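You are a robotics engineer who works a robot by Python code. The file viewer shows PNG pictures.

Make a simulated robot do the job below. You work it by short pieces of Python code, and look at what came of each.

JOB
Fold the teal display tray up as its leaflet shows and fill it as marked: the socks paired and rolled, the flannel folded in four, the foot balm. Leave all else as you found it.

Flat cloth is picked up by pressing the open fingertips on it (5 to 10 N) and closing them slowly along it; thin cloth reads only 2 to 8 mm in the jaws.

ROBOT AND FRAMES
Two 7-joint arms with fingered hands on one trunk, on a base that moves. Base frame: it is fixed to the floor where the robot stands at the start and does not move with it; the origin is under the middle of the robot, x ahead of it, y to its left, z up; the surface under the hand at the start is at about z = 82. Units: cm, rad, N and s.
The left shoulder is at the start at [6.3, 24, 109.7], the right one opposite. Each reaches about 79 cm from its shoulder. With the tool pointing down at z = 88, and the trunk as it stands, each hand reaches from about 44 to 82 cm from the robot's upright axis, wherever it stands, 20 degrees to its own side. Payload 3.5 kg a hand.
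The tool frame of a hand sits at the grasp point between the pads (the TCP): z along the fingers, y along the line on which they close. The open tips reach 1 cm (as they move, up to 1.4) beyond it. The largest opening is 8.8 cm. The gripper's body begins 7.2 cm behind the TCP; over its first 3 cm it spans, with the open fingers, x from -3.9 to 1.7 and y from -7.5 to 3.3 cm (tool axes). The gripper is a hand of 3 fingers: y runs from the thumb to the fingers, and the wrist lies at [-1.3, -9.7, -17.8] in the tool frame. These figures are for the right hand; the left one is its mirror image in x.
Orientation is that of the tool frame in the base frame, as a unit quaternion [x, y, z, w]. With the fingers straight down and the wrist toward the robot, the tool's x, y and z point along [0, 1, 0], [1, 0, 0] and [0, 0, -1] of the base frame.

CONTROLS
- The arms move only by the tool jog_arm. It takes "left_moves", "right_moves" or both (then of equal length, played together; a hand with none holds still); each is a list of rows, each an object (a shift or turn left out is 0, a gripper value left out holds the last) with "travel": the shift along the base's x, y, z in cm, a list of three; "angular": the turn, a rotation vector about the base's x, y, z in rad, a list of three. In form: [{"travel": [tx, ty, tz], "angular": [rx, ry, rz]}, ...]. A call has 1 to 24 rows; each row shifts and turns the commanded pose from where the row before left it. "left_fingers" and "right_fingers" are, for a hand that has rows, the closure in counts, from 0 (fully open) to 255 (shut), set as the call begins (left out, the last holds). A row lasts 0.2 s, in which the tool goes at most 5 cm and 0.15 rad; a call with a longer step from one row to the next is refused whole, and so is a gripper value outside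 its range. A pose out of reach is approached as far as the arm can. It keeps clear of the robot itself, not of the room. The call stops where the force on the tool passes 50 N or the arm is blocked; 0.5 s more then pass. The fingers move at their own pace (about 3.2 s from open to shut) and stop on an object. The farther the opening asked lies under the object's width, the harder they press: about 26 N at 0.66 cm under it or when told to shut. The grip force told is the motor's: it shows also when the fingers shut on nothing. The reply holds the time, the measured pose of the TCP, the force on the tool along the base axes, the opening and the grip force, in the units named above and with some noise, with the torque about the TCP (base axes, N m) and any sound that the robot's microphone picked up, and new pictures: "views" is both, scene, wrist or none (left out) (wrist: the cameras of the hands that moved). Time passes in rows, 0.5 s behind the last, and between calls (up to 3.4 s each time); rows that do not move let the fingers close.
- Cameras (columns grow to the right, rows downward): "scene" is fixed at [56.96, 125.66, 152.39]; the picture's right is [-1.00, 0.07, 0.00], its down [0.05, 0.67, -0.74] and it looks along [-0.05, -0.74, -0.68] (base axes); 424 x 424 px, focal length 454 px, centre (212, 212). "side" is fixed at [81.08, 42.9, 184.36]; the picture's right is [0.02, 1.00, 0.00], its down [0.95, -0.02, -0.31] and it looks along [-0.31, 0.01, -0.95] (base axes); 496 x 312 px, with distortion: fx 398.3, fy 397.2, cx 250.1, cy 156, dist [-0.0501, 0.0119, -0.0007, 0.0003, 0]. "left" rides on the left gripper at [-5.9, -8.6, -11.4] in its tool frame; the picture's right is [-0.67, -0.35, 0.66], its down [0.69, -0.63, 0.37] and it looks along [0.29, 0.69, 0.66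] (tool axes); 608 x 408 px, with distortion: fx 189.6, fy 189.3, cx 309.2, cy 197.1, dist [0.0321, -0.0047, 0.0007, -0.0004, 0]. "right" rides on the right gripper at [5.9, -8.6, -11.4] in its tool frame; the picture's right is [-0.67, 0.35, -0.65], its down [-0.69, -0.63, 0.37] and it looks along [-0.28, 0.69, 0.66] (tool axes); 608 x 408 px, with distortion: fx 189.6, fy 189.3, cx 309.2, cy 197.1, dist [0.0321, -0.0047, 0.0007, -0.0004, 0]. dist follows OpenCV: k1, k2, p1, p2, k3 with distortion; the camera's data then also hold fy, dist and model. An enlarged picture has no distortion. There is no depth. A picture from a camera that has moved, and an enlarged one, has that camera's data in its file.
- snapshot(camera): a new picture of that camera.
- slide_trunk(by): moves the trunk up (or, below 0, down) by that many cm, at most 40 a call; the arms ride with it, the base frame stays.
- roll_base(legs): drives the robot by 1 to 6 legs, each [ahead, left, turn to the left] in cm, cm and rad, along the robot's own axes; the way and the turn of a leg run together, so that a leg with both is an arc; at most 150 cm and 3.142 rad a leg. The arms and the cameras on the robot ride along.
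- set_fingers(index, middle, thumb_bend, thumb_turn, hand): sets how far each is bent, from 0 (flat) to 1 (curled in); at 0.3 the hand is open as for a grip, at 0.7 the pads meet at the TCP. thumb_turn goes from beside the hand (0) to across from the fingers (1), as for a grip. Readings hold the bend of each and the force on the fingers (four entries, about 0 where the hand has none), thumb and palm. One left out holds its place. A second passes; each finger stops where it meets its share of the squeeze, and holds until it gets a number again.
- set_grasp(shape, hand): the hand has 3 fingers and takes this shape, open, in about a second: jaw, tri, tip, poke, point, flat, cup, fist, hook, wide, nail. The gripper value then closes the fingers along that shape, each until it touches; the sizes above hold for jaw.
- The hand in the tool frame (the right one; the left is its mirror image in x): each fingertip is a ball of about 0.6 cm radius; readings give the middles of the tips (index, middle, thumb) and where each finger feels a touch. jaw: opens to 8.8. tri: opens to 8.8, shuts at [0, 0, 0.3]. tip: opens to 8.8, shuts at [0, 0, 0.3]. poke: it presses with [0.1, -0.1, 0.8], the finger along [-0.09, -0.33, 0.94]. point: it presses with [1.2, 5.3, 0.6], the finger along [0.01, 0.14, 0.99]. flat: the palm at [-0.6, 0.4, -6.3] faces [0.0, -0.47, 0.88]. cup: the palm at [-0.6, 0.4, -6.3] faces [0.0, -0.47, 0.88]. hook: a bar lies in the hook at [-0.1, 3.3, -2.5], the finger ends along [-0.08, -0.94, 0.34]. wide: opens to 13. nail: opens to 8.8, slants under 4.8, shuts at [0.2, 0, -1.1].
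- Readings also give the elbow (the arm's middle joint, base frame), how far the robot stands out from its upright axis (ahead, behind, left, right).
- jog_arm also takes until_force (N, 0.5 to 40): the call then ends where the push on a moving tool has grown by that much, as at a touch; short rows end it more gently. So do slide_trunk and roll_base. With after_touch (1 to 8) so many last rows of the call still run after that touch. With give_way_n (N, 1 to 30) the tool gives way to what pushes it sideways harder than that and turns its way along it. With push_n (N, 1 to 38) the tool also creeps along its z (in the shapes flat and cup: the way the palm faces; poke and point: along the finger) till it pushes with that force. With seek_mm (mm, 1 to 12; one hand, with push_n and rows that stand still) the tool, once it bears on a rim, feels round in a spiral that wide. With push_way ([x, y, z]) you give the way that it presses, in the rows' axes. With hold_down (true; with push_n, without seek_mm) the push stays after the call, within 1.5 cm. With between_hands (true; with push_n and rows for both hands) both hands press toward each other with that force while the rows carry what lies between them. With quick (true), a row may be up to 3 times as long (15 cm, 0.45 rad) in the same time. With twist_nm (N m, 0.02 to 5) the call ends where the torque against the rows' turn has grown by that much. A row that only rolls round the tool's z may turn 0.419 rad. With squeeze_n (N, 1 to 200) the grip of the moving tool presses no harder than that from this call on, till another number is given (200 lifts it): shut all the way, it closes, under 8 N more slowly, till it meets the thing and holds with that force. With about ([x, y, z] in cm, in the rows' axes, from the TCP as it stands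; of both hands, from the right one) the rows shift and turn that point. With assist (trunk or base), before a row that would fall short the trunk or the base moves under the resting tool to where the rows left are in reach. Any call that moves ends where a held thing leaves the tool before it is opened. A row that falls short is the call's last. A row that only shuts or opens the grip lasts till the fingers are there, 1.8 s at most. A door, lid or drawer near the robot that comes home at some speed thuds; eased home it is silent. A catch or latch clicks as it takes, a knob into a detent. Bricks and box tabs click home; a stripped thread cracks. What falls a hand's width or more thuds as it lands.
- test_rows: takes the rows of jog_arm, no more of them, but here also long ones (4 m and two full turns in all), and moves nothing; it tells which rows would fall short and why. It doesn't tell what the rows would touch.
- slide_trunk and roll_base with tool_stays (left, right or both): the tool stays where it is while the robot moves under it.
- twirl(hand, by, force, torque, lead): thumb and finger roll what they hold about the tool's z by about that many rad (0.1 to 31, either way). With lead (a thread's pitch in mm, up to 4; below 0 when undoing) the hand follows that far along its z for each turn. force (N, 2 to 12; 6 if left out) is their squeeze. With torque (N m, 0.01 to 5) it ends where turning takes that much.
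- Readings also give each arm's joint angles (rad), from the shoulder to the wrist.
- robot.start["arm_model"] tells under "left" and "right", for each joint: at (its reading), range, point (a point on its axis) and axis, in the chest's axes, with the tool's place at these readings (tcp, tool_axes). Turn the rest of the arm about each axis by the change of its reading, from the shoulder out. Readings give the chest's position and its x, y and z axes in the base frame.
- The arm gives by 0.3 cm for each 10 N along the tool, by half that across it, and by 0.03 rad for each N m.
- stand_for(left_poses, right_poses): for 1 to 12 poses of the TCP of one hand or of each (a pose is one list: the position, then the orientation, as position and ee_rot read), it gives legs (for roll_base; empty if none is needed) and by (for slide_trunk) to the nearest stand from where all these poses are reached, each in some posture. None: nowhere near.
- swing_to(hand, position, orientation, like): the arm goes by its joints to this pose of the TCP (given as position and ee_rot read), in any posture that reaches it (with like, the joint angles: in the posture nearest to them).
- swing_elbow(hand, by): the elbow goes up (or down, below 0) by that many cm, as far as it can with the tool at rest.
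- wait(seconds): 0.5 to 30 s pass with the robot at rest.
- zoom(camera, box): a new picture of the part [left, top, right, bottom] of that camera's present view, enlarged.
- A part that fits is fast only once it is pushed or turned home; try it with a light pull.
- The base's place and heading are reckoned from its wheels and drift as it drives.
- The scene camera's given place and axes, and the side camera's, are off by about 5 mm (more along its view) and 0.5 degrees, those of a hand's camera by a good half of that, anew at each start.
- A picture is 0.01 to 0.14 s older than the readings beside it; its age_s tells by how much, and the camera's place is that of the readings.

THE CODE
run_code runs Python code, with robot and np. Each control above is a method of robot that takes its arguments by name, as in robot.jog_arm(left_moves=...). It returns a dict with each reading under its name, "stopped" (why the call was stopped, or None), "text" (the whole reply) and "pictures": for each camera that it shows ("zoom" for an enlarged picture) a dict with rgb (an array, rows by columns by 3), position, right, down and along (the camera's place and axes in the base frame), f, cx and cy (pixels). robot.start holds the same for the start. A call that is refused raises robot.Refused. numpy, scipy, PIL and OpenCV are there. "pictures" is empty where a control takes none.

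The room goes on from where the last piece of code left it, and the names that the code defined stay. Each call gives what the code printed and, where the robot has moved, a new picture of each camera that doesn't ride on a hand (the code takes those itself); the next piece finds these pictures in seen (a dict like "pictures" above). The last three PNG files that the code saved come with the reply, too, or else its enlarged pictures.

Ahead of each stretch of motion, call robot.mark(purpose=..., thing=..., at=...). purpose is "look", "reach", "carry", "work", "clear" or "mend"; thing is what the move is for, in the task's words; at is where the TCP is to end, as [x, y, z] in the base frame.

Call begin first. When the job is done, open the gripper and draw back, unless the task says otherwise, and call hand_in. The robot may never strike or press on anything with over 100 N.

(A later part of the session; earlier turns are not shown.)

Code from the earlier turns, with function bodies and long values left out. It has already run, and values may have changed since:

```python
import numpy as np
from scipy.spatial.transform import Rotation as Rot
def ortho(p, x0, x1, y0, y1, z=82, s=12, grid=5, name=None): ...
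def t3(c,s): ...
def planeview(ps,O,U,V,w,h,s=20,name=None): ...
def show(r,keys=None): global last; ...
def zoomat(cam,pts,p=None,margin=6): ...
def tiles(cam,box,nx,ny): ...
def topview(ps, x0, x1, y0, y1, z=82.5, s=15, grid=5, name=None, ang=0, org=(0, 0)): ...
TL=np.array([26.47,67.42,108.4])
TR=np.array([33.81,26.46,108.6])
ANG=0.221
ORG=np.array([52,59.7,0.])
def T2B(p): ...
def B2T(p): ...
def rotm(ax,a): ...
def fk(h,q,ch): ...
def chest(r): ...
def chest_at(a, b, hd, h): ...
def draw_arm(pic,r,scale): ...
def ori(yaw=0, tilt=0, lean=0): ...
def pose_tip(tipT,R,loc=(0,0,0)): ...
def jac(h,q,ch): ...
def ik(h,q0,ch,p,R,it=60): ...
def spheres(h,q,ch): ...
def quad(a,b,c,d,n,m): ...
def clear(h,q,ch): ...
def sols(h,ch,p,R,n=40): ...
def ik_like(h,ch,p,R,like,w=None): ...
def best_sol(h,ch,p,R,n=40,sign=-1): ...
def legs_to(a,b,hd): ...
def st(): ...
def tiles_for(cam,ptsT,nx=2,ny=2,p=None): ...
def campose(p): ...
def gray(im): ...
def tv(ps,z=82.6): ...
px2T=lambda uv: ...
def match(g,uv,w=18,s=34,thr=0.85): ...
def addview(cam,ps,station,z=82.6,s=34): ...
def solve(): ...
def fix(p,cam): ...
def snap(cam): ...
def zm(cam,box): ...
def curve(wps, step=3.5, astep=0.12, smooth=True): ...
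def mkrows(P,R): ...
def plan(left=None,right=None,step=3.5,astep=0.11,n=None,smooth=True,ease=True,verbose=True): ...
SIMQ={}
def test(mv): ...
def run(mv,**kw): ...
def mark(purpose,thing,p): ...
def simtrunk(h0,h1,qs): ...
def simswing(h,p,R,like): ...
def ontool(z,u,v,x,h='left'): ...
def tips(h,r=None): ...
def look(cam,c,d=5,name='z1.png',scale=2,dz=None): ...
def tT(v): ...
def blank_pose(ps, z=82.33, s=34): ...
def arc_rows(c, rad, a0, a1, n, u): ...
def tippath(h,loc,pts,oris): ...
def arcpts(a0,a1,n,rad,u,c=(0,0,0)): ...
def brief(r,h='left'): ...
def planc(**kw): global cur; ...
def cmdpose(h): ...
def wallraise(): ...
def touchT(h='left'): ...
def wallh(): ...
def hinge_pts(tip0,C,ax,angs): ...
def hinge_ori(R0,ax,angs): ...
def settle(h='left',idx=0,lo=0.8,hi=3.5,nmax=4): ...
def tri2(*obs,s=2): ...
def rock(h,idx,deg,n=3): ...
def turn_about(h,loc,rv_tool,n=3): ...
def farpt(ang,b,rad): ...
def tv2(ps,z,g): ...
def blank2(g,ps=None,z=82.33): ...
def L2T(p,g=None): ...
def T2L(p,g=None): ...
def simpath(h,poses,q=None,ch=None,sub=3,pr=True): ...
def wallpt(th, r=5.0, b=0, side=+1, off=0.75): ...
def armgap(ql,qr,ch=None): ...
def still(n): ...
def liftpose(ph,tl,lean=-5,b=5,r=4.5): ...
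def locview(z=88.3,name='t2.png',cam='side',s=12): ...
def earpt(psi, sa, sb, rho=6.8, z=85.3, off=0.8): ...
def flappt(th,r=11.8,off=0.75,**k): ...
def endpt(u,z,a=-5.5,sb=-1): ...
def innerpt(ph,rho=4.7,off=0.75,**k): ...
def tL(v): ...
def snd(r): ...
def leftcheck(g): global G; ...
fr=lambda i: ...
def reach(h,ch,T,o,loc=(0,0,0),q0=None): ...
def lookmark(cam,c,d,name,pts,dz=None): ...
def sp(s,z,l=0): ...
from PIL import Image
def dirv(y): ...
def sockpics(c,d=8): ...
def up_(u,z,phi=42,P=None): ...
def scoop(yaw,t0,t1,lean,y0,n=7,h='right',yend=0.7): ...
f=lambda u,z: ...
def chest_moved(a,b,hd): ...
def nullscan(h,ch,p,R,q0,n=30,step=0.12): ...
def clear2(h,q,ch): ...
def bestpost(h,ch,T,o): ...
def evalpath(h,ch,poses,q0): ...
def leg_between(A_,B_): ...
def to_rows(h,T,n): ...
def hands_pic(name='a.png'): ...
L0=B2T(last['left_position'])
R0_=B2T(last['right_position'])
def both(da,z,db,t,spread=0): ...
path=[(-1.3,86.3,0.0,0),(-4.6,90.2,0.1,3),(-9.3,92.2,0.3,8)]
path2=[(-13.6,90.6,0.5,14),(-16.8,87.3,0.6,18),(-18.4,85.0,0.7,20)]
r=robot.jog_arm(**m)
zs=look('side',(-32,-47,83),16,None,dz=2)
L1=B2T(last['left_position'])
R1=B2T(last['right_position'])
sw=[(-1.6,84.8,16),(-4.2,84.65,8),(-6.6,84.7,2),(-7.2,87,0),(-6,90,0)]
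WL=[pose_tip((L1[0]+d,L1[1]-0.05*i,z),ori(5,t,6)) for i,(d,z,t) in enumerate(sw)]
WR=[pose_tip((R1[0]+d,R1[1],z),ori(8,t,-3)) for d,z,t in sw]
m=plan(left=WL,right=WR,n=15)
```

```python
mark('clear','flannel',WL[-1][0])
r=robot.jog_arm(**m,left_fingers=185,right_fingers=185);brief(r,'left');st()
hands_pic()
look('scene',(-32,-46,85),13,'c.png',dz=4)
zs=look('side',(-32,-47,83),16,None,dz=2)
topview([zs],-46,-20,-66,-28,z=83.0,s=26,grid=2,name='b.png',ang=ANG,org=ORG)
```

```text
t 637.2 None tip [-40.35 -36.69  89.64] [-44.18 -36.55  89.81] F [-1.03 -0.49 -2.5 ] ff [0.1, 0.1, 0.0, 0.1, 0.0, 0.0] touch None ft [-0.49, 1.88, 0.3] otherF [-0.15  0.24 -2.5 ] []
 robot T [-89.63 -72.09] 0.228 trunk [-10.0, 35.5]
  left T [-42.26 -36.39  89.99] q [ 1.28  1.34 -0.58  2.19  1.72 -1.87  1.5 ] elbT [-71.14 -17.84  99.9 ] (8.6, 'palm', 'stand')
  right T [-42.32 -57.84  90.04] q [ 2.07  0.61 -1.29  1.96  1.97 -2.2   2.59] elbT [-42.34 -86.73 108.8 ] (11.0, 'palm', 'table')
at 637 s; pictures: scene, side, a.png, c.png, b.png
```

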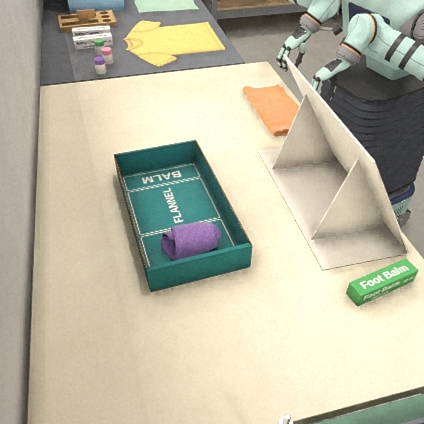

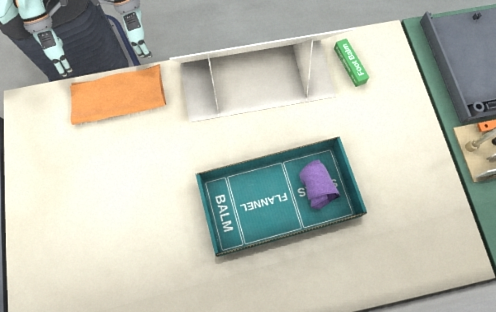

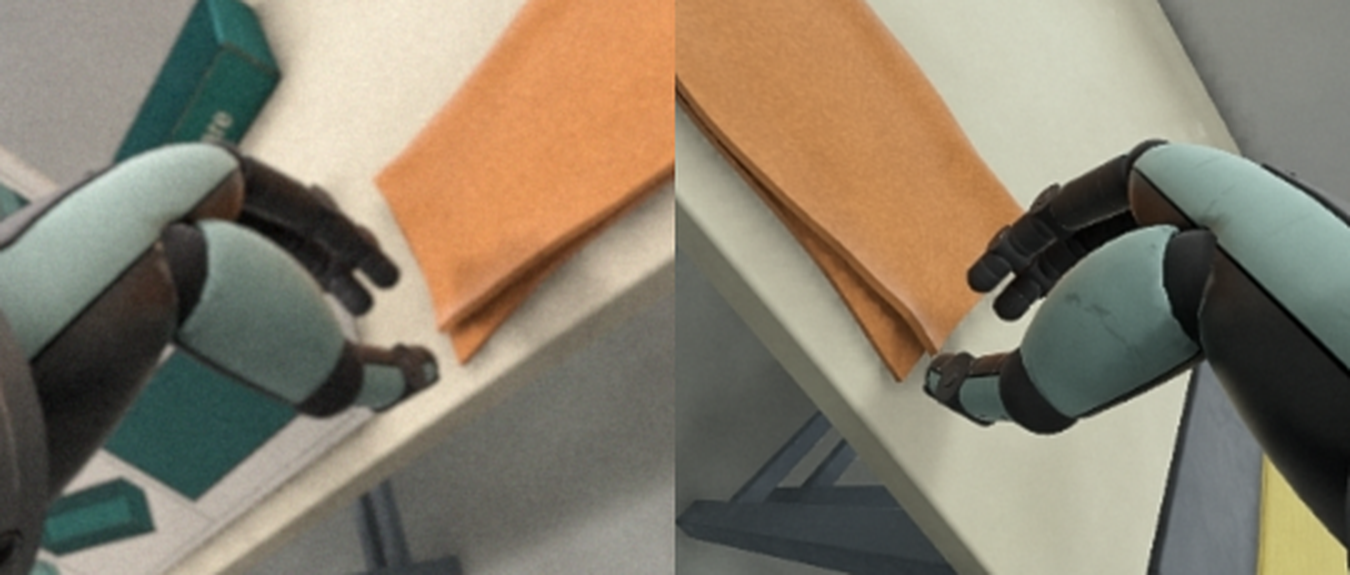

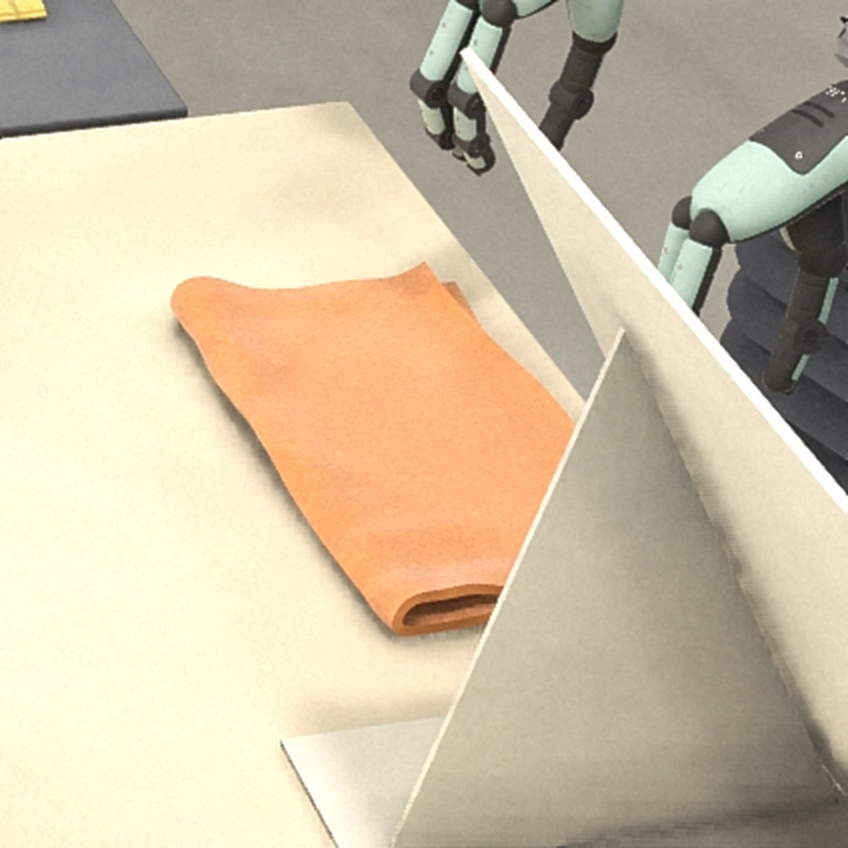

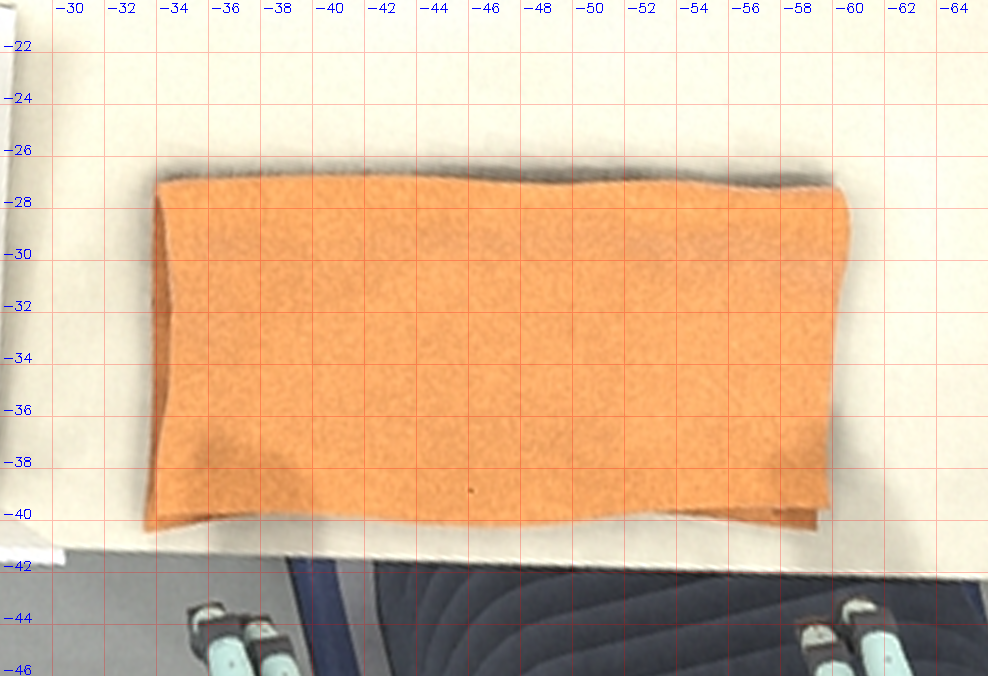

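```python
qR9=np.array([1.7,0.7,-0.8,1.2,1.9,-1.6,0.0]);qL9=np.array([1.3,1.2,-0.6,1.6,2.0,-1.4,0.0])
def ev(h,ch,T,o,q0):
    w,mm,e,qs=evalpath(h,ch,[(T,o)],q0);return w[0],mm,e,qs[0]
for stn in [(-61,-5.3,-0.036),(-61,-8,0.0),(-61,-10,0.05),(-61,-12,0.1),(-61,-16,0.15),(-61,-20,0.2)]:
    ch=chest_moved(*stn)
    print(stn,'flannel',ev('right',ch,(6,-7,96),(88,0,-12),qR9)[:3],ev('right',ch,(6,-20,85),(88,8,-12),qR9)[:3],'balm put',ev('right',ch,(2.5,-24.5,85.5),(90,0,-20),qR9)[:3],'pick',ev('left',ch,(-31,20,85),(-85,0,-10),qL9)[:3])
    best=[]
    for ah in(-10,-5,0):
        for bh in np.arange(-14,8,3.):
            for kind in ('a','a2','b'):
                if kind=='a': TL,oL_,TR,oR_=(ah-3.5,bh,97),(-90,0,-10),(ah+3.5,bh,97),(90,0,0)
                if kind=='a2': TL,oL_,TR,oR_=(ah+3.5,bh,97),(-90,0,0),(ah-3.5,bh,97),(90,0,-10)
                if kind=='b': TL,oL_,TR,oR_=(ah,bh+4.3,97),(0,0,-25),(ah,bh-4.3,97),(0,0,-25)
                if kind=='b': oL_=(0,0,-25)
                l=ev('left',ch,TL,oL_,qL9);r_=ev('right',ch,TR,oR_,qR9)
                if l[2]<0.1 and r_[2]<0.1: best.append((round(min(l[0],r_[0]),1),kind,ah,bh,l[:2],r_[:2],armgap(l[3],r_[3],ch)))
    best.sort(key=lambda x:-x[0])
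    for k in('a','a2','b'): print('    ',[b for b in best if b[1]==k][:1])
```

```text
(-61, -5.3, -0.036) flannel (-2.9, 0.77, 0.0) (2.9, 0.72, 0.0) balm put (5.7, 0.8, 0.0) pick (5.6, 0.04, 3.1)
     [(2.7, 'a', -10, np.float64(-11.0), (2.8, 0.48), (2.7, 0.46), (0.2, 'palm', 'palm'))]
     [(1.7, 'a2', -5, np.float64(-8.0), (1.7, 0.55), (2.6, 0.68), (3.0, 'palm', 'palm'))]
     [(3.4, 'b', -5, np.float64(-14.0), (3.4, 0.6), (3.6, 0.63), (-2.9, 'cam', 'fore'))]
(-61, -8, 0.0) flannel (-1.4, 0.8, 0.0) (4.5, 0.75, 0.0) balm put (6.1, 0.83, 0.0) pick (3.2, 0.04, 0.2)
     [(2.4, 'a', -10, np.float64(-8.0), (3.5, 0.4), (2.4, 0.54), (0.2, 'palm', 'palm'))]
     [(1.9, 'a2', -5, np.float64(-5.0), (1.9, 0.48), (2.2, 0.76), (3.0, 'palm', 'palm'))]
     [(2.9, 'b', 0, np.float64(-14.0), (2.9, 0.79), (3.0, 0.64), (-2.9, 'cam', 'fore'))]
(-61, -10, 0.05) flannel (-0.0, 0.82, 0.0) (5.2, 0.78, 0.0) balm put (6.2, 0.85, 0.0) pick (3.3, 0.04, 0.4)
     [(3.0, 'a', -10, np.float64(-8.0), (3.1, 0.37), (3.0, 0.56), (0.2, 'palm', 'palm'))]
     [(1.2, 'a2', -5, np.float64(-5.0), (1.2, 0.45), (2.6, 0.78), (3.0, 'palm', 'palm'))]
     [(2.6, 'b', 0, np.float64(-14.0), (2.6, 0.81), (3.3, 0.62), (-2.9, 'cam', 'fore'))]
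(-61, -12, 0.1) flannel (0.9, 0.83, 0.0) (5.3, 0.8, 0.0) balm put (6.5, 0.82, 0.0) pick (3.6, 0.04, 1.0)
     [(2.8, 'a', -10, np.float64(-8.0), (2.8, 0.34), (3.7, 0.58), (0.2, 'palm', 'palm'))]
     [(1.8, 'a2', -5, np.float64(-2.0), (1.9, 0.39), (1.8, 0.83), (3.0, 'palm', 'palm'))]
     [(2.3, 'b', 0, np.float64(-14.0), (2.3, 0.85), (3.7, 0.6), (-2.9, 'cam', 'fore'))]
(-61, -16, 0.15) flannel (2.9, 0.87, 0.0) (5.2, 0.86, 0.0) balm put (6.6, 0.78, 0.0) pick (4.3, 0.04, 2.3)
     [(2.7, 'a', -10, np.float64(-2.0), (3.4, 0.17), (2.7, 0.71), (0.2, 'palm', 'palm'))]
     [(1.2, 'a2', -5, np.float64(1.0), (1.2, 0.3), (2.0, 0.92), (3.0, 'palm', 'palm'))]
     [(1.6, 'b', 0, np.float64(-11.0), (1.6, 0.83), (3.0, 0.58), (-2.9, 'cam', 'fore'))]
(-61, -20, 0.2) flannel (5.0, 0.91, 0.0) (5.2, 0.92, 0.0) balm put (6.8, 0.74, 0.0) pick (3.8, 0.04, 1.2)
     [(2.9, 'a', -10, np.float64(1.0), (3.0, 0.05), (2.9, 0.79), (0.2, 'palm', 'palm'))]
     [(0.8, 'a2', -10, np.float64(-2.0), (1.8, 0.28), (0.8, 0.75), (3.0, 'palm', 'palm'))]
     [(0.8, 'b', 0, np.float64(-8.0), (0.8, 0.86), (2.1, 0.56), (-2.9, 'cam', 'fore'))]
at 637 s; pictures: none, as the robot has not moved
```

```python
zs=look('side',(-27,20,84),10,None,dz=3)
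topview([zs],-40,-14,8,34,z=85.3,s=30,grid=2,name='a.png',ang=ANG,org=ORG)
seeds=[qL9,np.array([1.45,0.9,-0.8,1.5,1.6,-1.4,0.5]),np.array([0.13,1.5,0.88,1.56,2.4,-1.61,0.35])]
for stn in [(-61.2,-27,0.3),(-61.2,-27,0.2),(-61.2,-22,0.2),(-61.2,-32,0.25)]:
    ch=chest_moved(*stn)
    print(stn,'flannel',ev('right',ch,(6,-7,96),(88,0,-12),qR9)[:3],ev('right',ch,(6,-20,85),(88,8,-12),qR9)[:3])
    for T,o in [((-31,19.5,84.7),(-80,0,-10)),((-31,19.5,84.7),(-80,0,10)),((-24,21,84.7),(-80,0,0)),((-24,21,84.7),(-80,0,15)),((-24,21,84.7),(-80,-10,-10))]:
        print('    ',T,o,bestpost('left',ch,T,o),np.round(ev('left',ch,T,o,seeds[2])[3],2))
```

```text
(-61.2, -27, 0.3) flannel (8.1, 0.96, 0.0) (5.4, 1.0, 0.0)
     (-31, 19.5, 84.7) (-80, 0, -10) None [ 0.61  1.48 -0.09  1.78  2.82 -2.08 -0.44]
     (-31, 19.5, 84.7) (-80, 0, 10) ((1.8, 'palm', 'stand'), 0.17, array([-0.  ,  1.62,  0.39,  1.95,  2.69, -1.55, -0.97]), array([-63.,  29., 101.])) [ 0.31  1.25  0.39  1.97  2.64 -2.04 -0.53]
     (-24, 21, 84.7) (-80, 0, 0) None [ 0.83  1.33 -0.16  1.62  2.72 -2.09 -0.5 ]
     (-24, 21, 84.7) (-80, 0, 15) ((7.0, 'palm', 'stand'), 0.27, array([ 0.56,  1.53, -0.08,  1.79,  2.59, -1.58, -0.96]), array([-58.,  30.,  99.])) [ 0.58  1.25  0.15  1.79  2.52 -1.94 -0.67]
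     (-24, 21, 84.7) (-80, -10, -10) None [ 1.07  1.35 -0.45  1.59  2.76 -2.23 -0.29]
(-61.2, -27, 0.2) flannel (6.6, 0.7, 0.0) (5.5, 1.03, 0.0)
     (-31, 19.5, 84.7) (-80, 0, -10) None [ 0.14  1.54  0.32  1.81  2.82 -2.04 -0.51]
     (-31, 19.5, 84.7) (-80, 0, 10) ((1.8, 'palm', 'stand'), 0.19, array([-0.26,  1.43,  0.73,  1.99,  2.67, -1.71, -0.85]), array([-63.,  28.,  98.])) [ 0.1   1.18  0.66  2.01  2.7  -2.15 -0.47]
     (-24, 21, 84.7) (-80, 0, 0) None [ 0.51  1.39  0.13  1.67  2.75 -2.1  -0.51]
     (-24, 21, 84.7) (-80, 0, 15) ((7.0, 'palm', 'stand'), 0.2, array([-0.  ,  1.62,  0.39,  1.81,  2.66, -1.49, -1.08]), array([-58.,  29., 101.])) [ 0.33  1.22  0.43  1.84  2.56 -2.02 -0.63]
     (-24, 21, 84.7) (-80, -10, -10) None [ 0.78  1.49 -0.23  1.65  2.78 -2.16 -0.36]
(-61.2, -22, 0.2) flannel (5.8, 0.93, 0.0) (5.3, 0.95, 0.0)
     (-31, 19.5, 84.7) (-80, 0, -10) None [ 0.23  1.45  0.3   1.98  2.82 -2.   -0.34]
     (-31, 19.5, 84.7) (-80, 0, 10) ((1.8, 'palm', 'stand'), 0.28, array([-0.23,  1.43,  0.7 ,  2.16,  2.58, -1.6 , -0.75]), array([-63.,  33.,  98.])) [ 0.12  1.16  0.62  2.18  2.62 -2.03 -0.39]
     (-24, 21, 84.7) (-80, 0, 0) ((8.1, 'palm', 'stand'), 0.15, array([ 0.5 ,  1.57, -0.03,  1.84,  2.71, -1.73, -0.66]), array([-53.,  34.,  99.])) [ 0.52  1.37  0.11  1.84  2.68 -1.97 -0.44]
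     (-24, 21, 84.7) (-80, 0, 15) ((7.0, 'palm', 'stand'), 0.25, array([-0.11,  1.7 ,  0.44,  1.97,  2.61, -1.28, -1.07]), array([-58.,  34., 104.])) [ 0.34  1.21  0.39  2.    2.48 -1.91 -0.54]
     (-24, 21, 84.7) (-80, -10, -10) None [ 0.81  1.49 -0.27  1.8   2.72 -2.03 -0.28]
(-61.2, -32, 0.25) flannel (6.2, 0.47, 0.0) (5.8, 1.09, 0.0)
     (-31, 19.5, 84.7) (-80, 0, -10) None [ 0.43  1.58  0.02  1.6   2.82 -2.17 -0.58]
     (-31, 19.5, 84.7) (-80, 0, 10) None [ 0.21  1.25  0.54  1.81  2.74 -2.2  -0.59]
     (-24, 21, 84.7) (-80, 0, 0) None [ 0.73  1.38 -0.05  1.45  2.81 -2.24 -0.58]
     (-24, 21, 84.7) (-80, 0, 15) ((7.0, 'palm', 'stand'), 0.16, array([ 0.37,  1.56,  0.1 ,  1.62,  2.7 , -1.69, -1.08]), array([-57.,  24.,  99.])) [ 0.48  1.26  0.3   1.63  2.6  -2.09 -0.74]
     (-24, 21, 84.7) (-80, -10, -10) None [ 0.95  1.41 -0.34  1.43  2.82 -2.36 -0.37]
at 637 s; pictures: a.png
```

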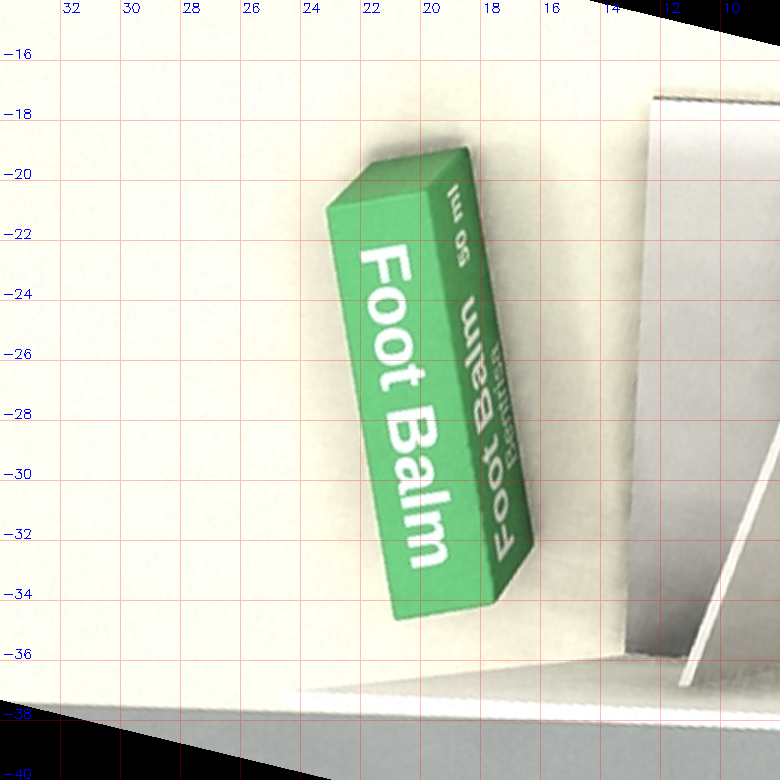

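```python
S3=(-61.2,-26,0.29);ch3=chest_moved(*S3)
for ln in(-4,-8):
    print(ln,evalpath('right',ch3,[((6,-25,96),(90,5,ln)),((6,-16,90),(90,-5,ln)),((6,-9.5,86.3),(90,-15,ln))],qR9)[:3])
WR=[pose_tip((-38,-54,91),ori(40,0,-4)),pose_tip((-34.5,-49,89.5),ori(78,0,-5)),pose_tip((-33.9,-47.7,86.5),ori(89,0,-5))]
WL=[pose_tip((-46,-31,95),ori(0,4,4)),pose_tip((-51,-21,100),ori(-15,8,2)),pose_tip((-53,-14,101),ori(-30,8,4))]
m=plan(left=WL,right=WR,n=16);print(armgap(SIMQ['left'],SIMQ['right']),robot.test_rows(**m)['text'][:100])
mid=(-76,-44,0.27)
for A_,B_ in (((-89.63,-72.09,0.228),mid),(mid,S3)):
    for t in np.linspace(0,1,4):
        s_=np.array(A_)*(1-t)+np.array(B_)*t;c_=chest_moved(*s_);print(np.round(s_,1),clear('left',SIMQ['left'],c_),B2T(fk('left',SIMQ['left'],c_)[0]))
```

```text
-4 ((6.1, 'upper', 'stand', 2), 0.56, 0.0)
-8 ((6.8, 'upper', 'stand', 2), 0.63, 0.0)
 sim left 16 rows; worst (8.7, 'palm', 'stand', 1) margin 0.30 err 0.01 q [ 0.43  1.51  0.65  1.53  2.53 -1.98  0.06] elb [-84.43 -15.72  99.09]
 sim right 16 rows; worst (6.5, 'upper', 'table', 16) margin 0.50 err 0.00 q [ 1.62  0.32 -0.72  1.29  1.66 -1.6   0.23] elb [-43.04 -82.93  94.16]
(34.2, 'palm', 'palm') every row is in reach
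left fingertips at the last pose, as now bent (base frame): [[5.0, 33.5, 100.9
[-89.6 -72.1   0.2] (20.8, 'palm', 'stand') [-53. -14. 101.]
[-85.1 -62.7   0.2] (18.0, 'palm', 'stand') [-49.27  -4.13 101.  ]
[-80.5 -53.4   0.3] (15.1, 'palm', 'stand') [-45.55   5.72 101.  ]
[-76.  -44.    0.3] (12.3, 'palm', 'stand') [-41.84  15.57 101.  ]
[-76.  -44.    0.3] (12.3, 'palm', 'stand') [-41.84  15.57 101.  ]
[-71.1 -38.    0.3] (10.8, 'palm', 'stand') [-37.3  21.8 101. ]
[-66.1 -32.    0.3] (13.2, 'palm', 'stand') [-32.77  28.02 101.  ]
[-61.2 -26.    0.3] (18.2, 'upper', 'table') [-28.24  34.24 101.  ]
at 637 s; pictures: scene, side
```

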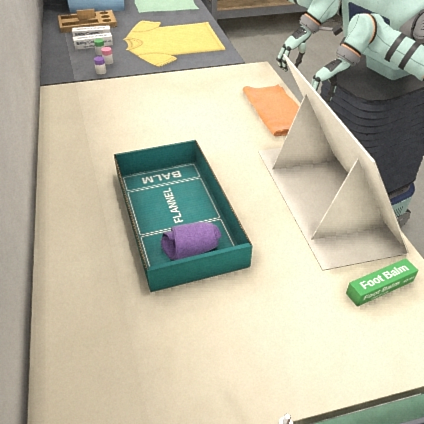

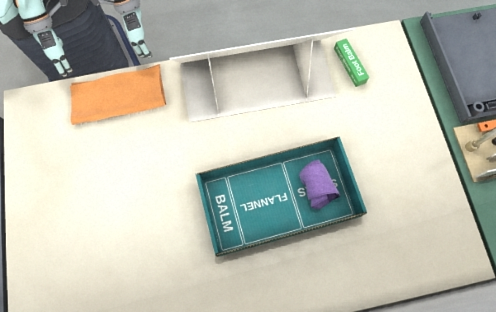

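```python
mark('reach','flannel',T2B((-33.9,-47.7,83.6)))
r=robot.jog_arm(**m,left_fingers=70,right_fingers=125);brief(r,'right');st()
pr=snap('right')
topview([pr],-46,-20,-66,-28,z=83.0,s=26,grid=2,name='a.png',ang=ANG,org=ORG)
zs=look('side',(-32,-47,83),16,None,dz=2)
topview([zs],-46,-20,-66,-28,z=tips('right')[0][2],s=26,grid=2,name='b.png',ang=ANG,org=ORG)
print(tips('right'))
```

```text
t 641.5 None tip [-34.14 -44.89  86.14] [-33.8  -50.63  86.27] F [-0.57  1.56 -1.7 ] ff [0.0, 0.0, 0.1, 0.0, 0.0, 0.0] touch None ft [0.5, 2.82, 0.29] otherF [ 0.69 -1.49  0.2 ] []
 robot T [-89.63 -72.09] 0.228 trunk [-10.0, 35.5]
  left T [-52.91 -13.94 101.04] q [ 0.43  1.52  0.63  1.53  2.53 -1.96  0.06] elbT [-84.59 -15.64  99.4 ] (20.6, 'palm', 'stand')
  right T [-33.73 -47.72  86.47] q [ 1.62  0.34 -0.73  1.3   1.66 -1.59  0.24] elbT [-43.18 -83.16  94.3 ] (6.6, 'upper', 'table')
[[-34.14 -44.89  86.14]
 [-32.78 -44.86  86.22]
 [-33.8  -50.63  86.27]]
at 642 s; pictures: scene, side, a.png, b.png
```

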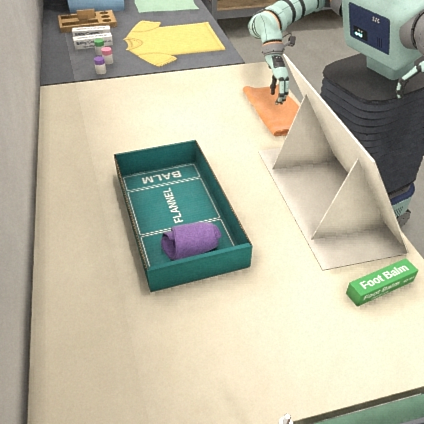

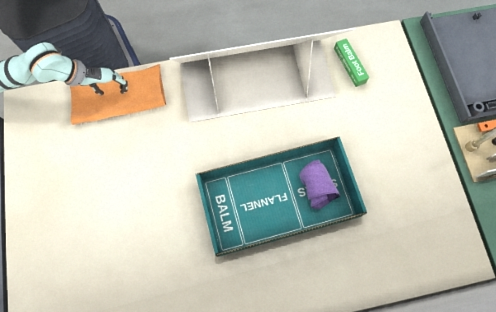

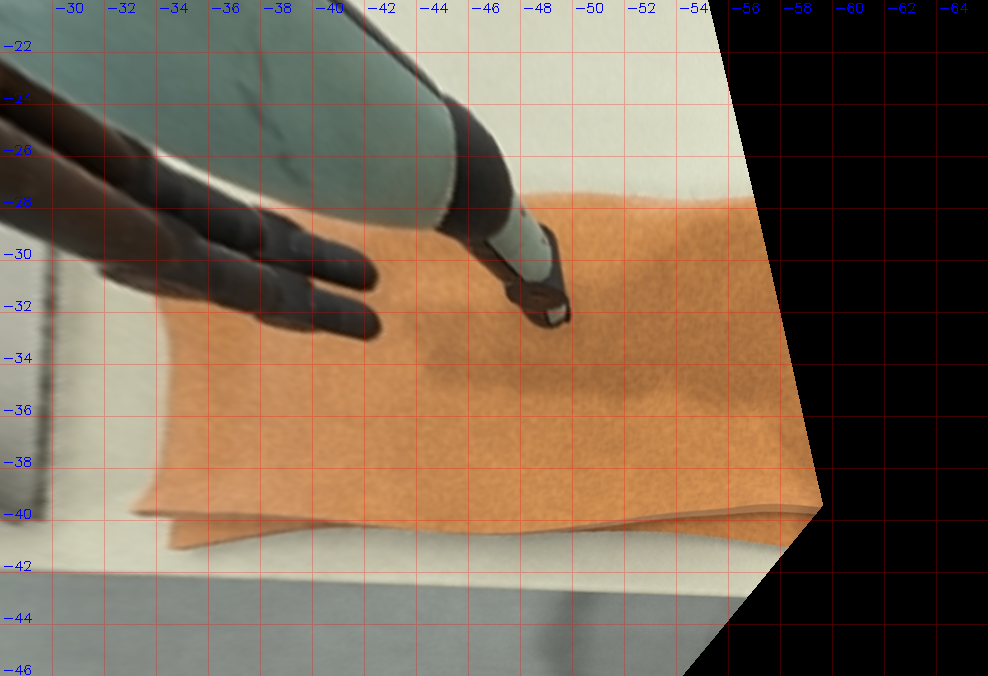

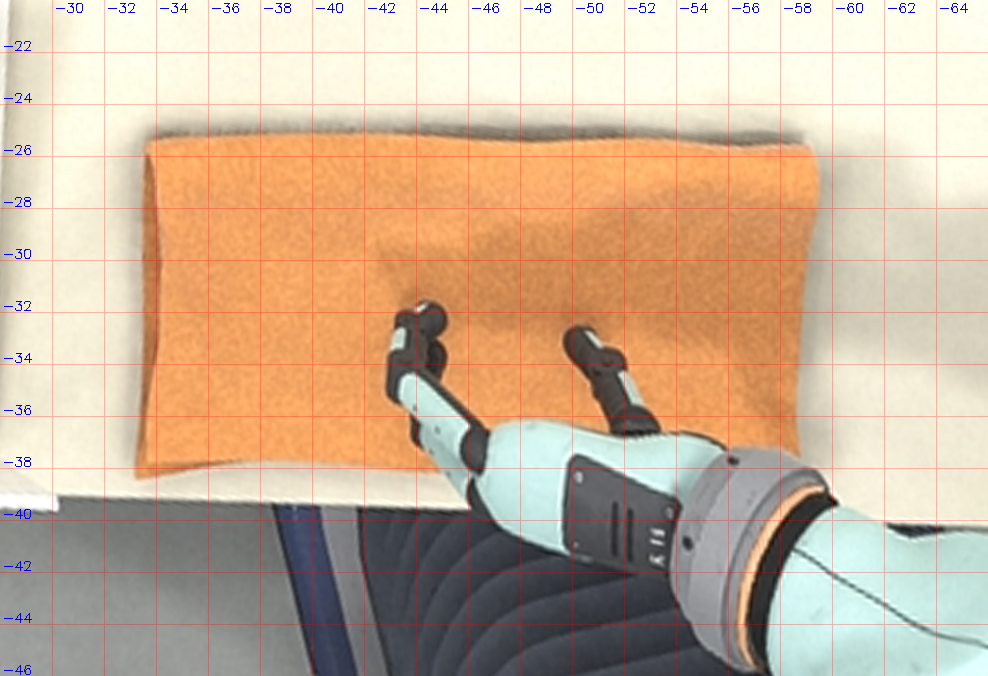

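```python
rows=to_rows('right',(-34.1,-47.8,84.2),3)+[{'travel':[0,0,-0.14]} for _ in range(9)]
r=robot.jog_arm(right_moves=rows,until_force=5);brief(r,'right');print(B2T(r['right_position']),tips('right'))
mark('work','flannel',T2B((-34.1,-47.8,83.5)))
r=robot.jog_arm(right_moves=still(12),right_fingers=255,push_n=7);brief(r,'right');print(B2T(r['right_position']),tips('right'),r['right_grip_width'])
def flpics(c,d=12):
    p=snap('right');Image.fromarray(p['rgb'][20:400,100:500]).resize((1000,950),Image.LANCZOS).save('c.png')
    look('scene',c,d,'a.png',dz=min(d,8));look('side',c,d+2,'b.png',dz=3)
flpics((-34,-47,85))
```

```text
t 644.5 stopped in row 11 (right hand): the force on the tool changed by as much as was asked; the commanded pose now lies on the row's line, as far along as the tool got tip [-34.56 -44.91  83.07] [-34.19 -50.67  83.34] F [-0.49 -0.81  2.  ] ff [0.1, 0.0, 0.0, 0.0, 0.0, 0.0] touch None ft [0.54, 2.84, 0.44] otherF [ 0.91 -1.43  0.3 ] []
[-34.12 -47.76  83.54] [[-34.56 -44.91  83.07]
 [-33.1  -44.91  83.2 ]
 [-34.19 -50.67  83.34]]
t 649.0 None tip [-34.66 -47.69  83.17] [-33.98 -49.22  83.2 ] F [0.63 0.99 8.1 ] ff [0.1, 0.0, 0.0, 0.1, 0.0, 0.1] touch None ft [0.55, 0.09, 0.29] otherF [ 0.54 -1.25  0.4 ] []
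[-34.14 -47.79  83.51] [[-34.66 -47.69  83.17]
 [-33.25 -47.58  83.21]
 [-33.98 -49.22  83.2 ]] 0.0
at 649 s; pictures: scene, side, c.png, a.png, b.png
```

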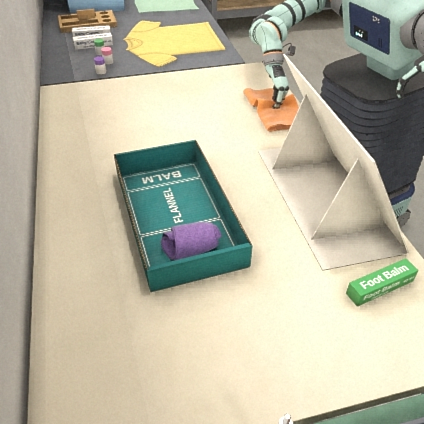

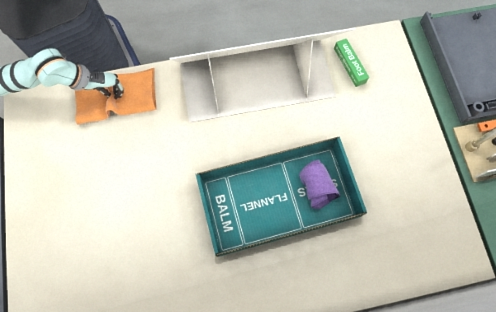

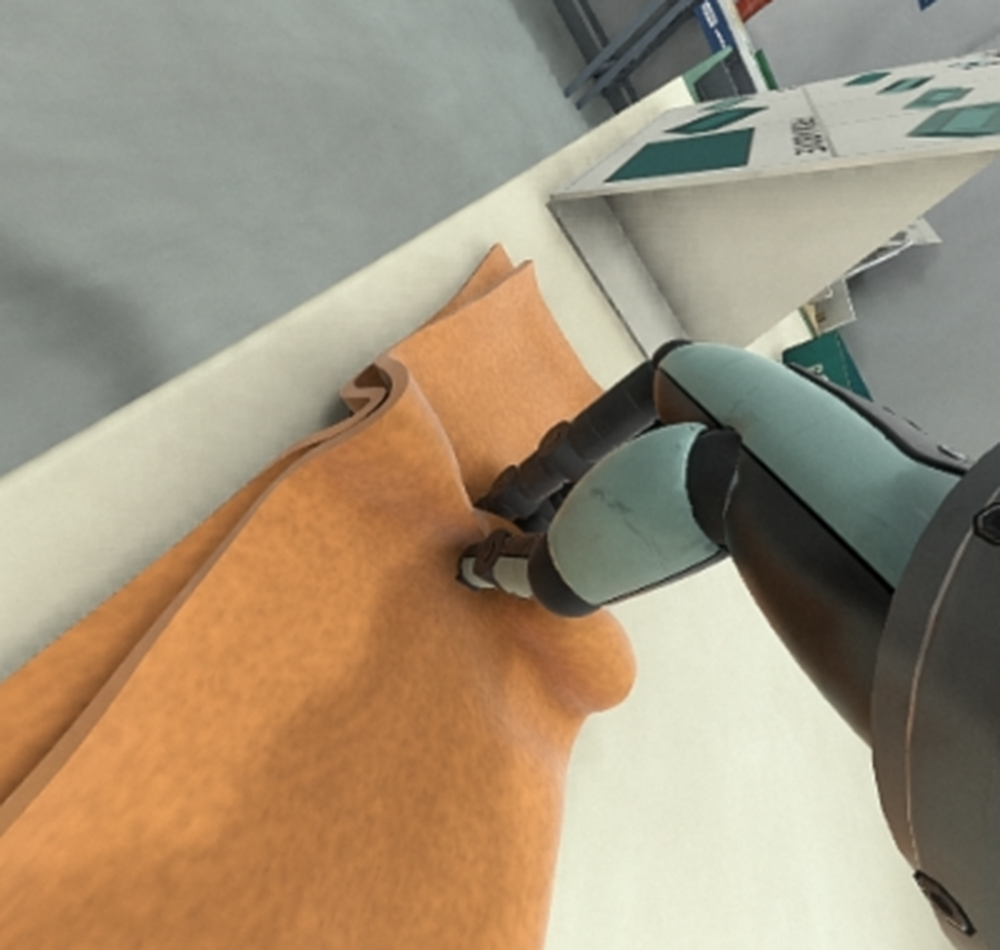

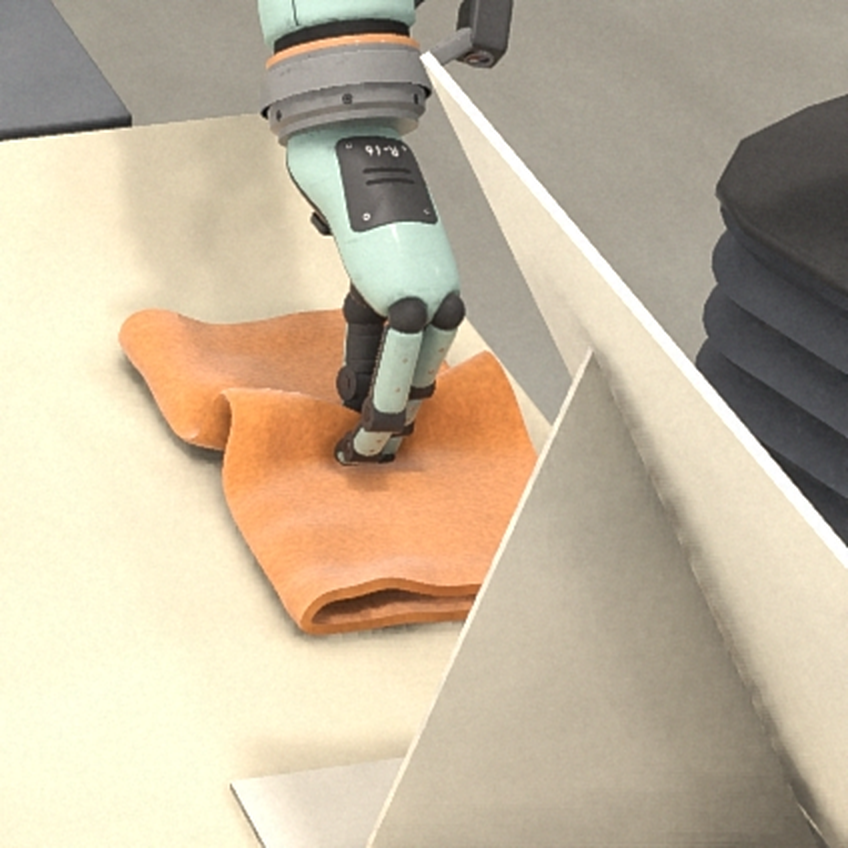

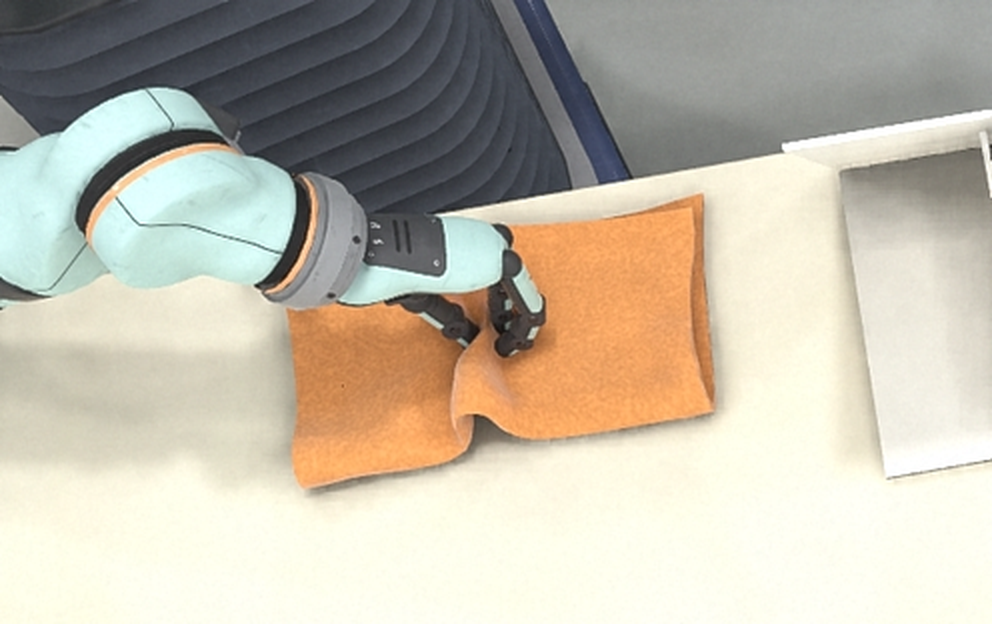

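```python
W=[pose_tip((-34.0,-47.8,87),ori(89,0,-5)),pose_tip((-33.5,-47.9,91),ori(89,0,-5))]
r=robot.jog_arm(**plan(right=W,n=8));brief(r,'right');print(B2T(r['right_position']))
flpics((-34,-47,87))
```

```text
sim right 8 rows; worst (5.1, 'palm', 'table', 1) margin 0.73 err 0.02 q [ 1.72  0.35 -0.71  1.24  1.75 -1.66  0.25] elb [-42.7  -82.53  97.34]
t 651.0 None tip [-33.97 -47.82  90.26] [-33.49 -49.29  90.28] F [-1.07  0.24 -3.1 ] ff [0.1, 0.0, 0.1, 0.0, 0.1, 0.0] touch None ft [0.55, 0.09, 0.29] otherF [ 0.37 -1.11  0.1 ] []
[-33.45 -47.91  90.6 ]
at 651 s; pictures: scene, side, c.png, a.png, b.png
```

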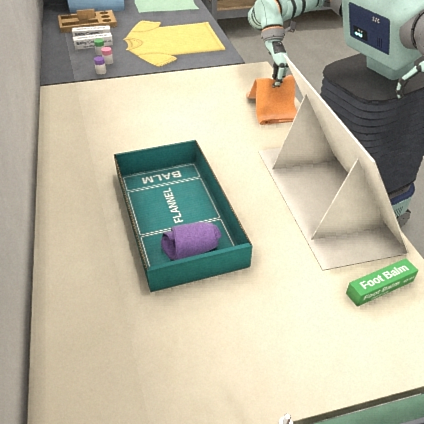

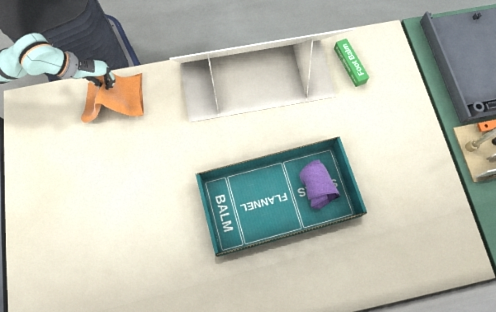

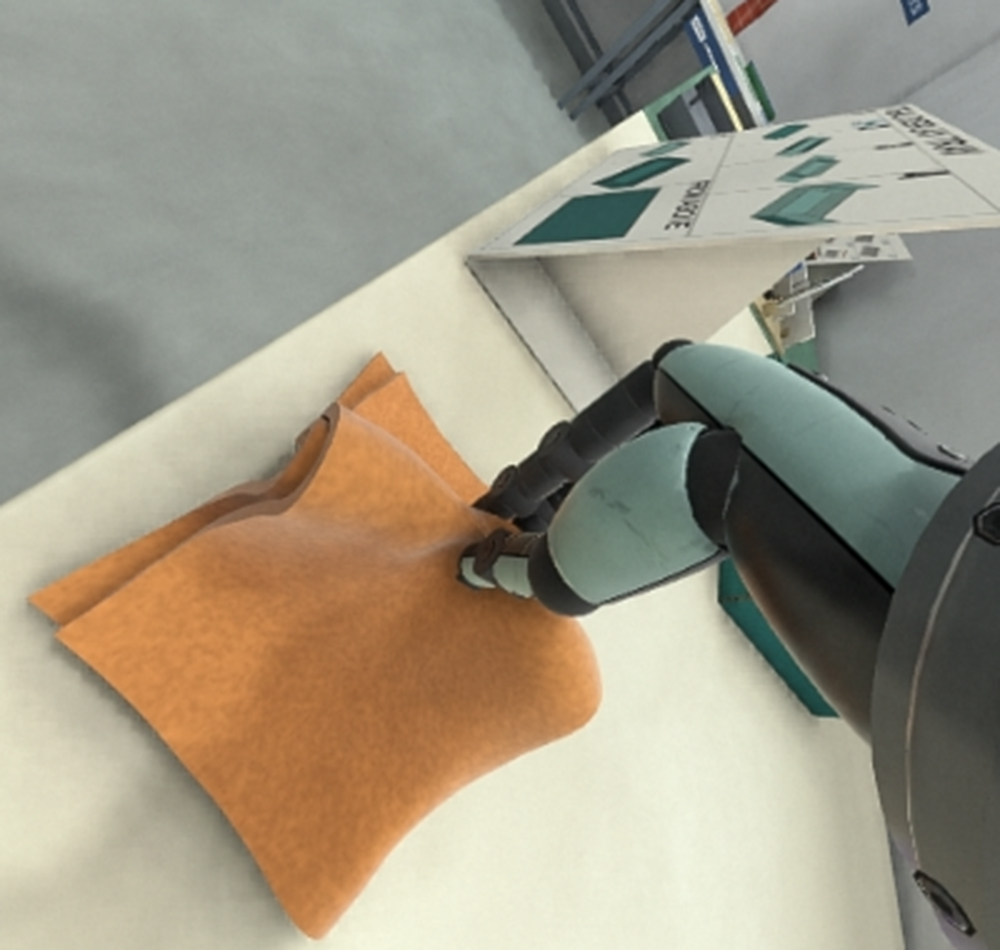

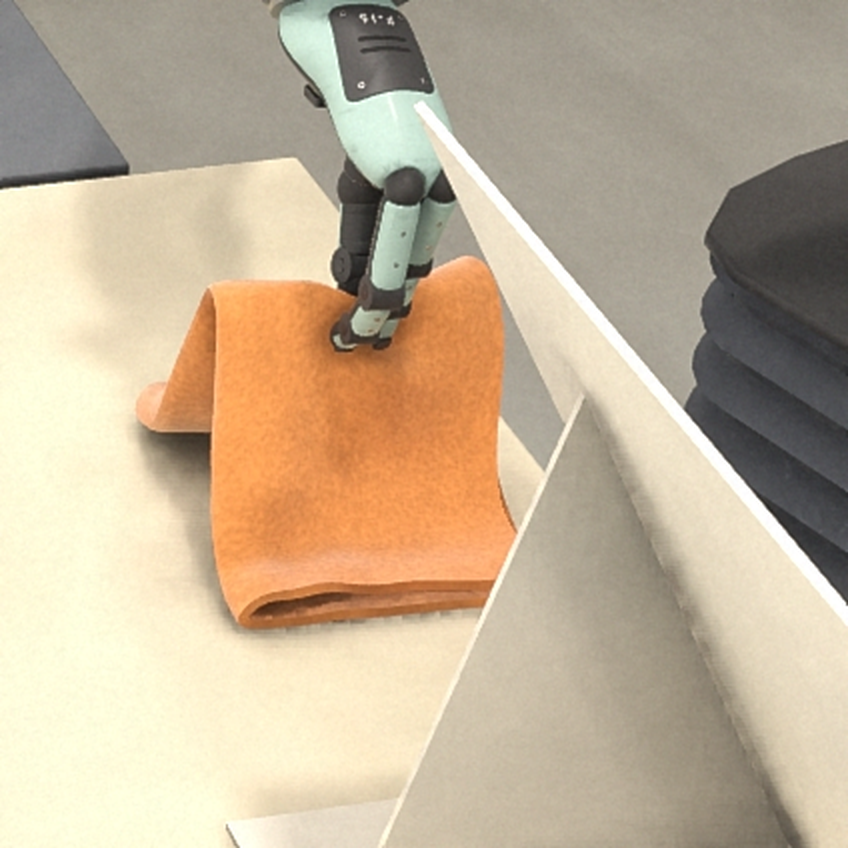

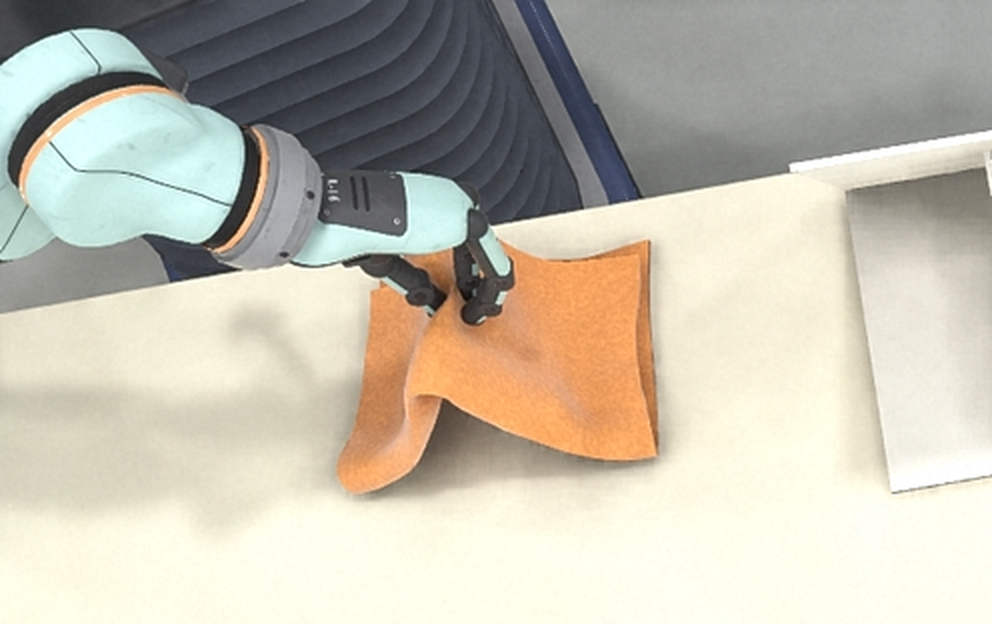

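```python
def rel_pose(T,Sfrom,Sto):
    v=Rot.from_euler('z',Sto[2]-Sfrom[2]).apply([T[0]-Sfrom[0],T[1]-Sfrom[1],0]);return np.array([Sto[0]+v[0],Sto[1]+v[1],T[2]])
Sn=(-89.63,-72.09,0.228)
Tc=rel_pose((6,-24,103.5),S3,Sn);print(Tc)
W=[pose_tip((-33,-48.3,96),ori(89,0,-5)),pose_tip((-30,-55,100.5),ori(89,0,-6)),pose_tip(Tc,ori(88,2,-7))]
m=plan(right=W,n=20)
ok=True
for A_,B_ in ((Sn,mid),(mid,S3)):
    for t in np.linspace(0,1,4):
        s_=np.array(A_)*(1-t)+np.array(B_)*t;c_=chest_moved(*s_);print(np.round(s_,1),clear('right',SIMQ['right'],c_),B2T(fk('right',SIMQ['right'],c_)[0]))
mark('carry','flannel',T2B((6,-9.5,86)))
r=robot.jog_arm(**m);brief(r,'right');print(B2T(r['right_position']))
flpics((Tc[0],Tc[1],97),10)
```

```text
[-22.44 -74.26 103.5 ]
 sim right 20 rows; worst (10.1, 'upper', 'table', 1) margin 0.56 err 0.02 q [ 1.73  0.89 -0.45  1.17  2.3  -2.07  0.04] elb [-41.74 -98.15 103.37]
[-89.6 -72.1   0.2] (15.5, 'upper', 'table') [-22.45 -74.26 103.5 ]
[-85.1 -62.7   0.2] (15.2, 'upper', 'table') [-17.88 -63.96 103.5 ]
[-80.5 -53.4   0.3] (14.8, 'upper', 'table') [-13.33 -53.66 103.5 ]
[-76.  -44.    0.3] (14.4, 'upper', 'table') [ -8.79 -43.35 103.5 ]
[-76.  -44.    0.3] (14.4, 'upper', 'table') [ -8.79 -43.35 103.5 ]
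[-71.1 -38.    0.3] (14.1, 'upper', 'table') [ -3.86 -36.9  103.5 ]
[-66.1 -32.    0.3] (13.6, 'upper', 'table') [  1.07 -30.46 103.5 ]
[-61.2 -26.    0.3] (12.2, 'upper', 'stand') [  5.99 -24.01 103.5 ]
t 655.5 None tip [-22.89 -74.15 103.14] [-22.45 -75.64 103.13] F [-1.66  1.29 -1.6 ] ff [0.0, 0.1, 0.0, 0.0, 0.0, 0.1] touch None ft [0.55, 0.09, 0.29] otherF [ 0.33 -0.79  0.2 ] []
[-22.38 -74.27 103.49]
at 657 s; pictures: scene, side, c.png, a.png, b.png
```

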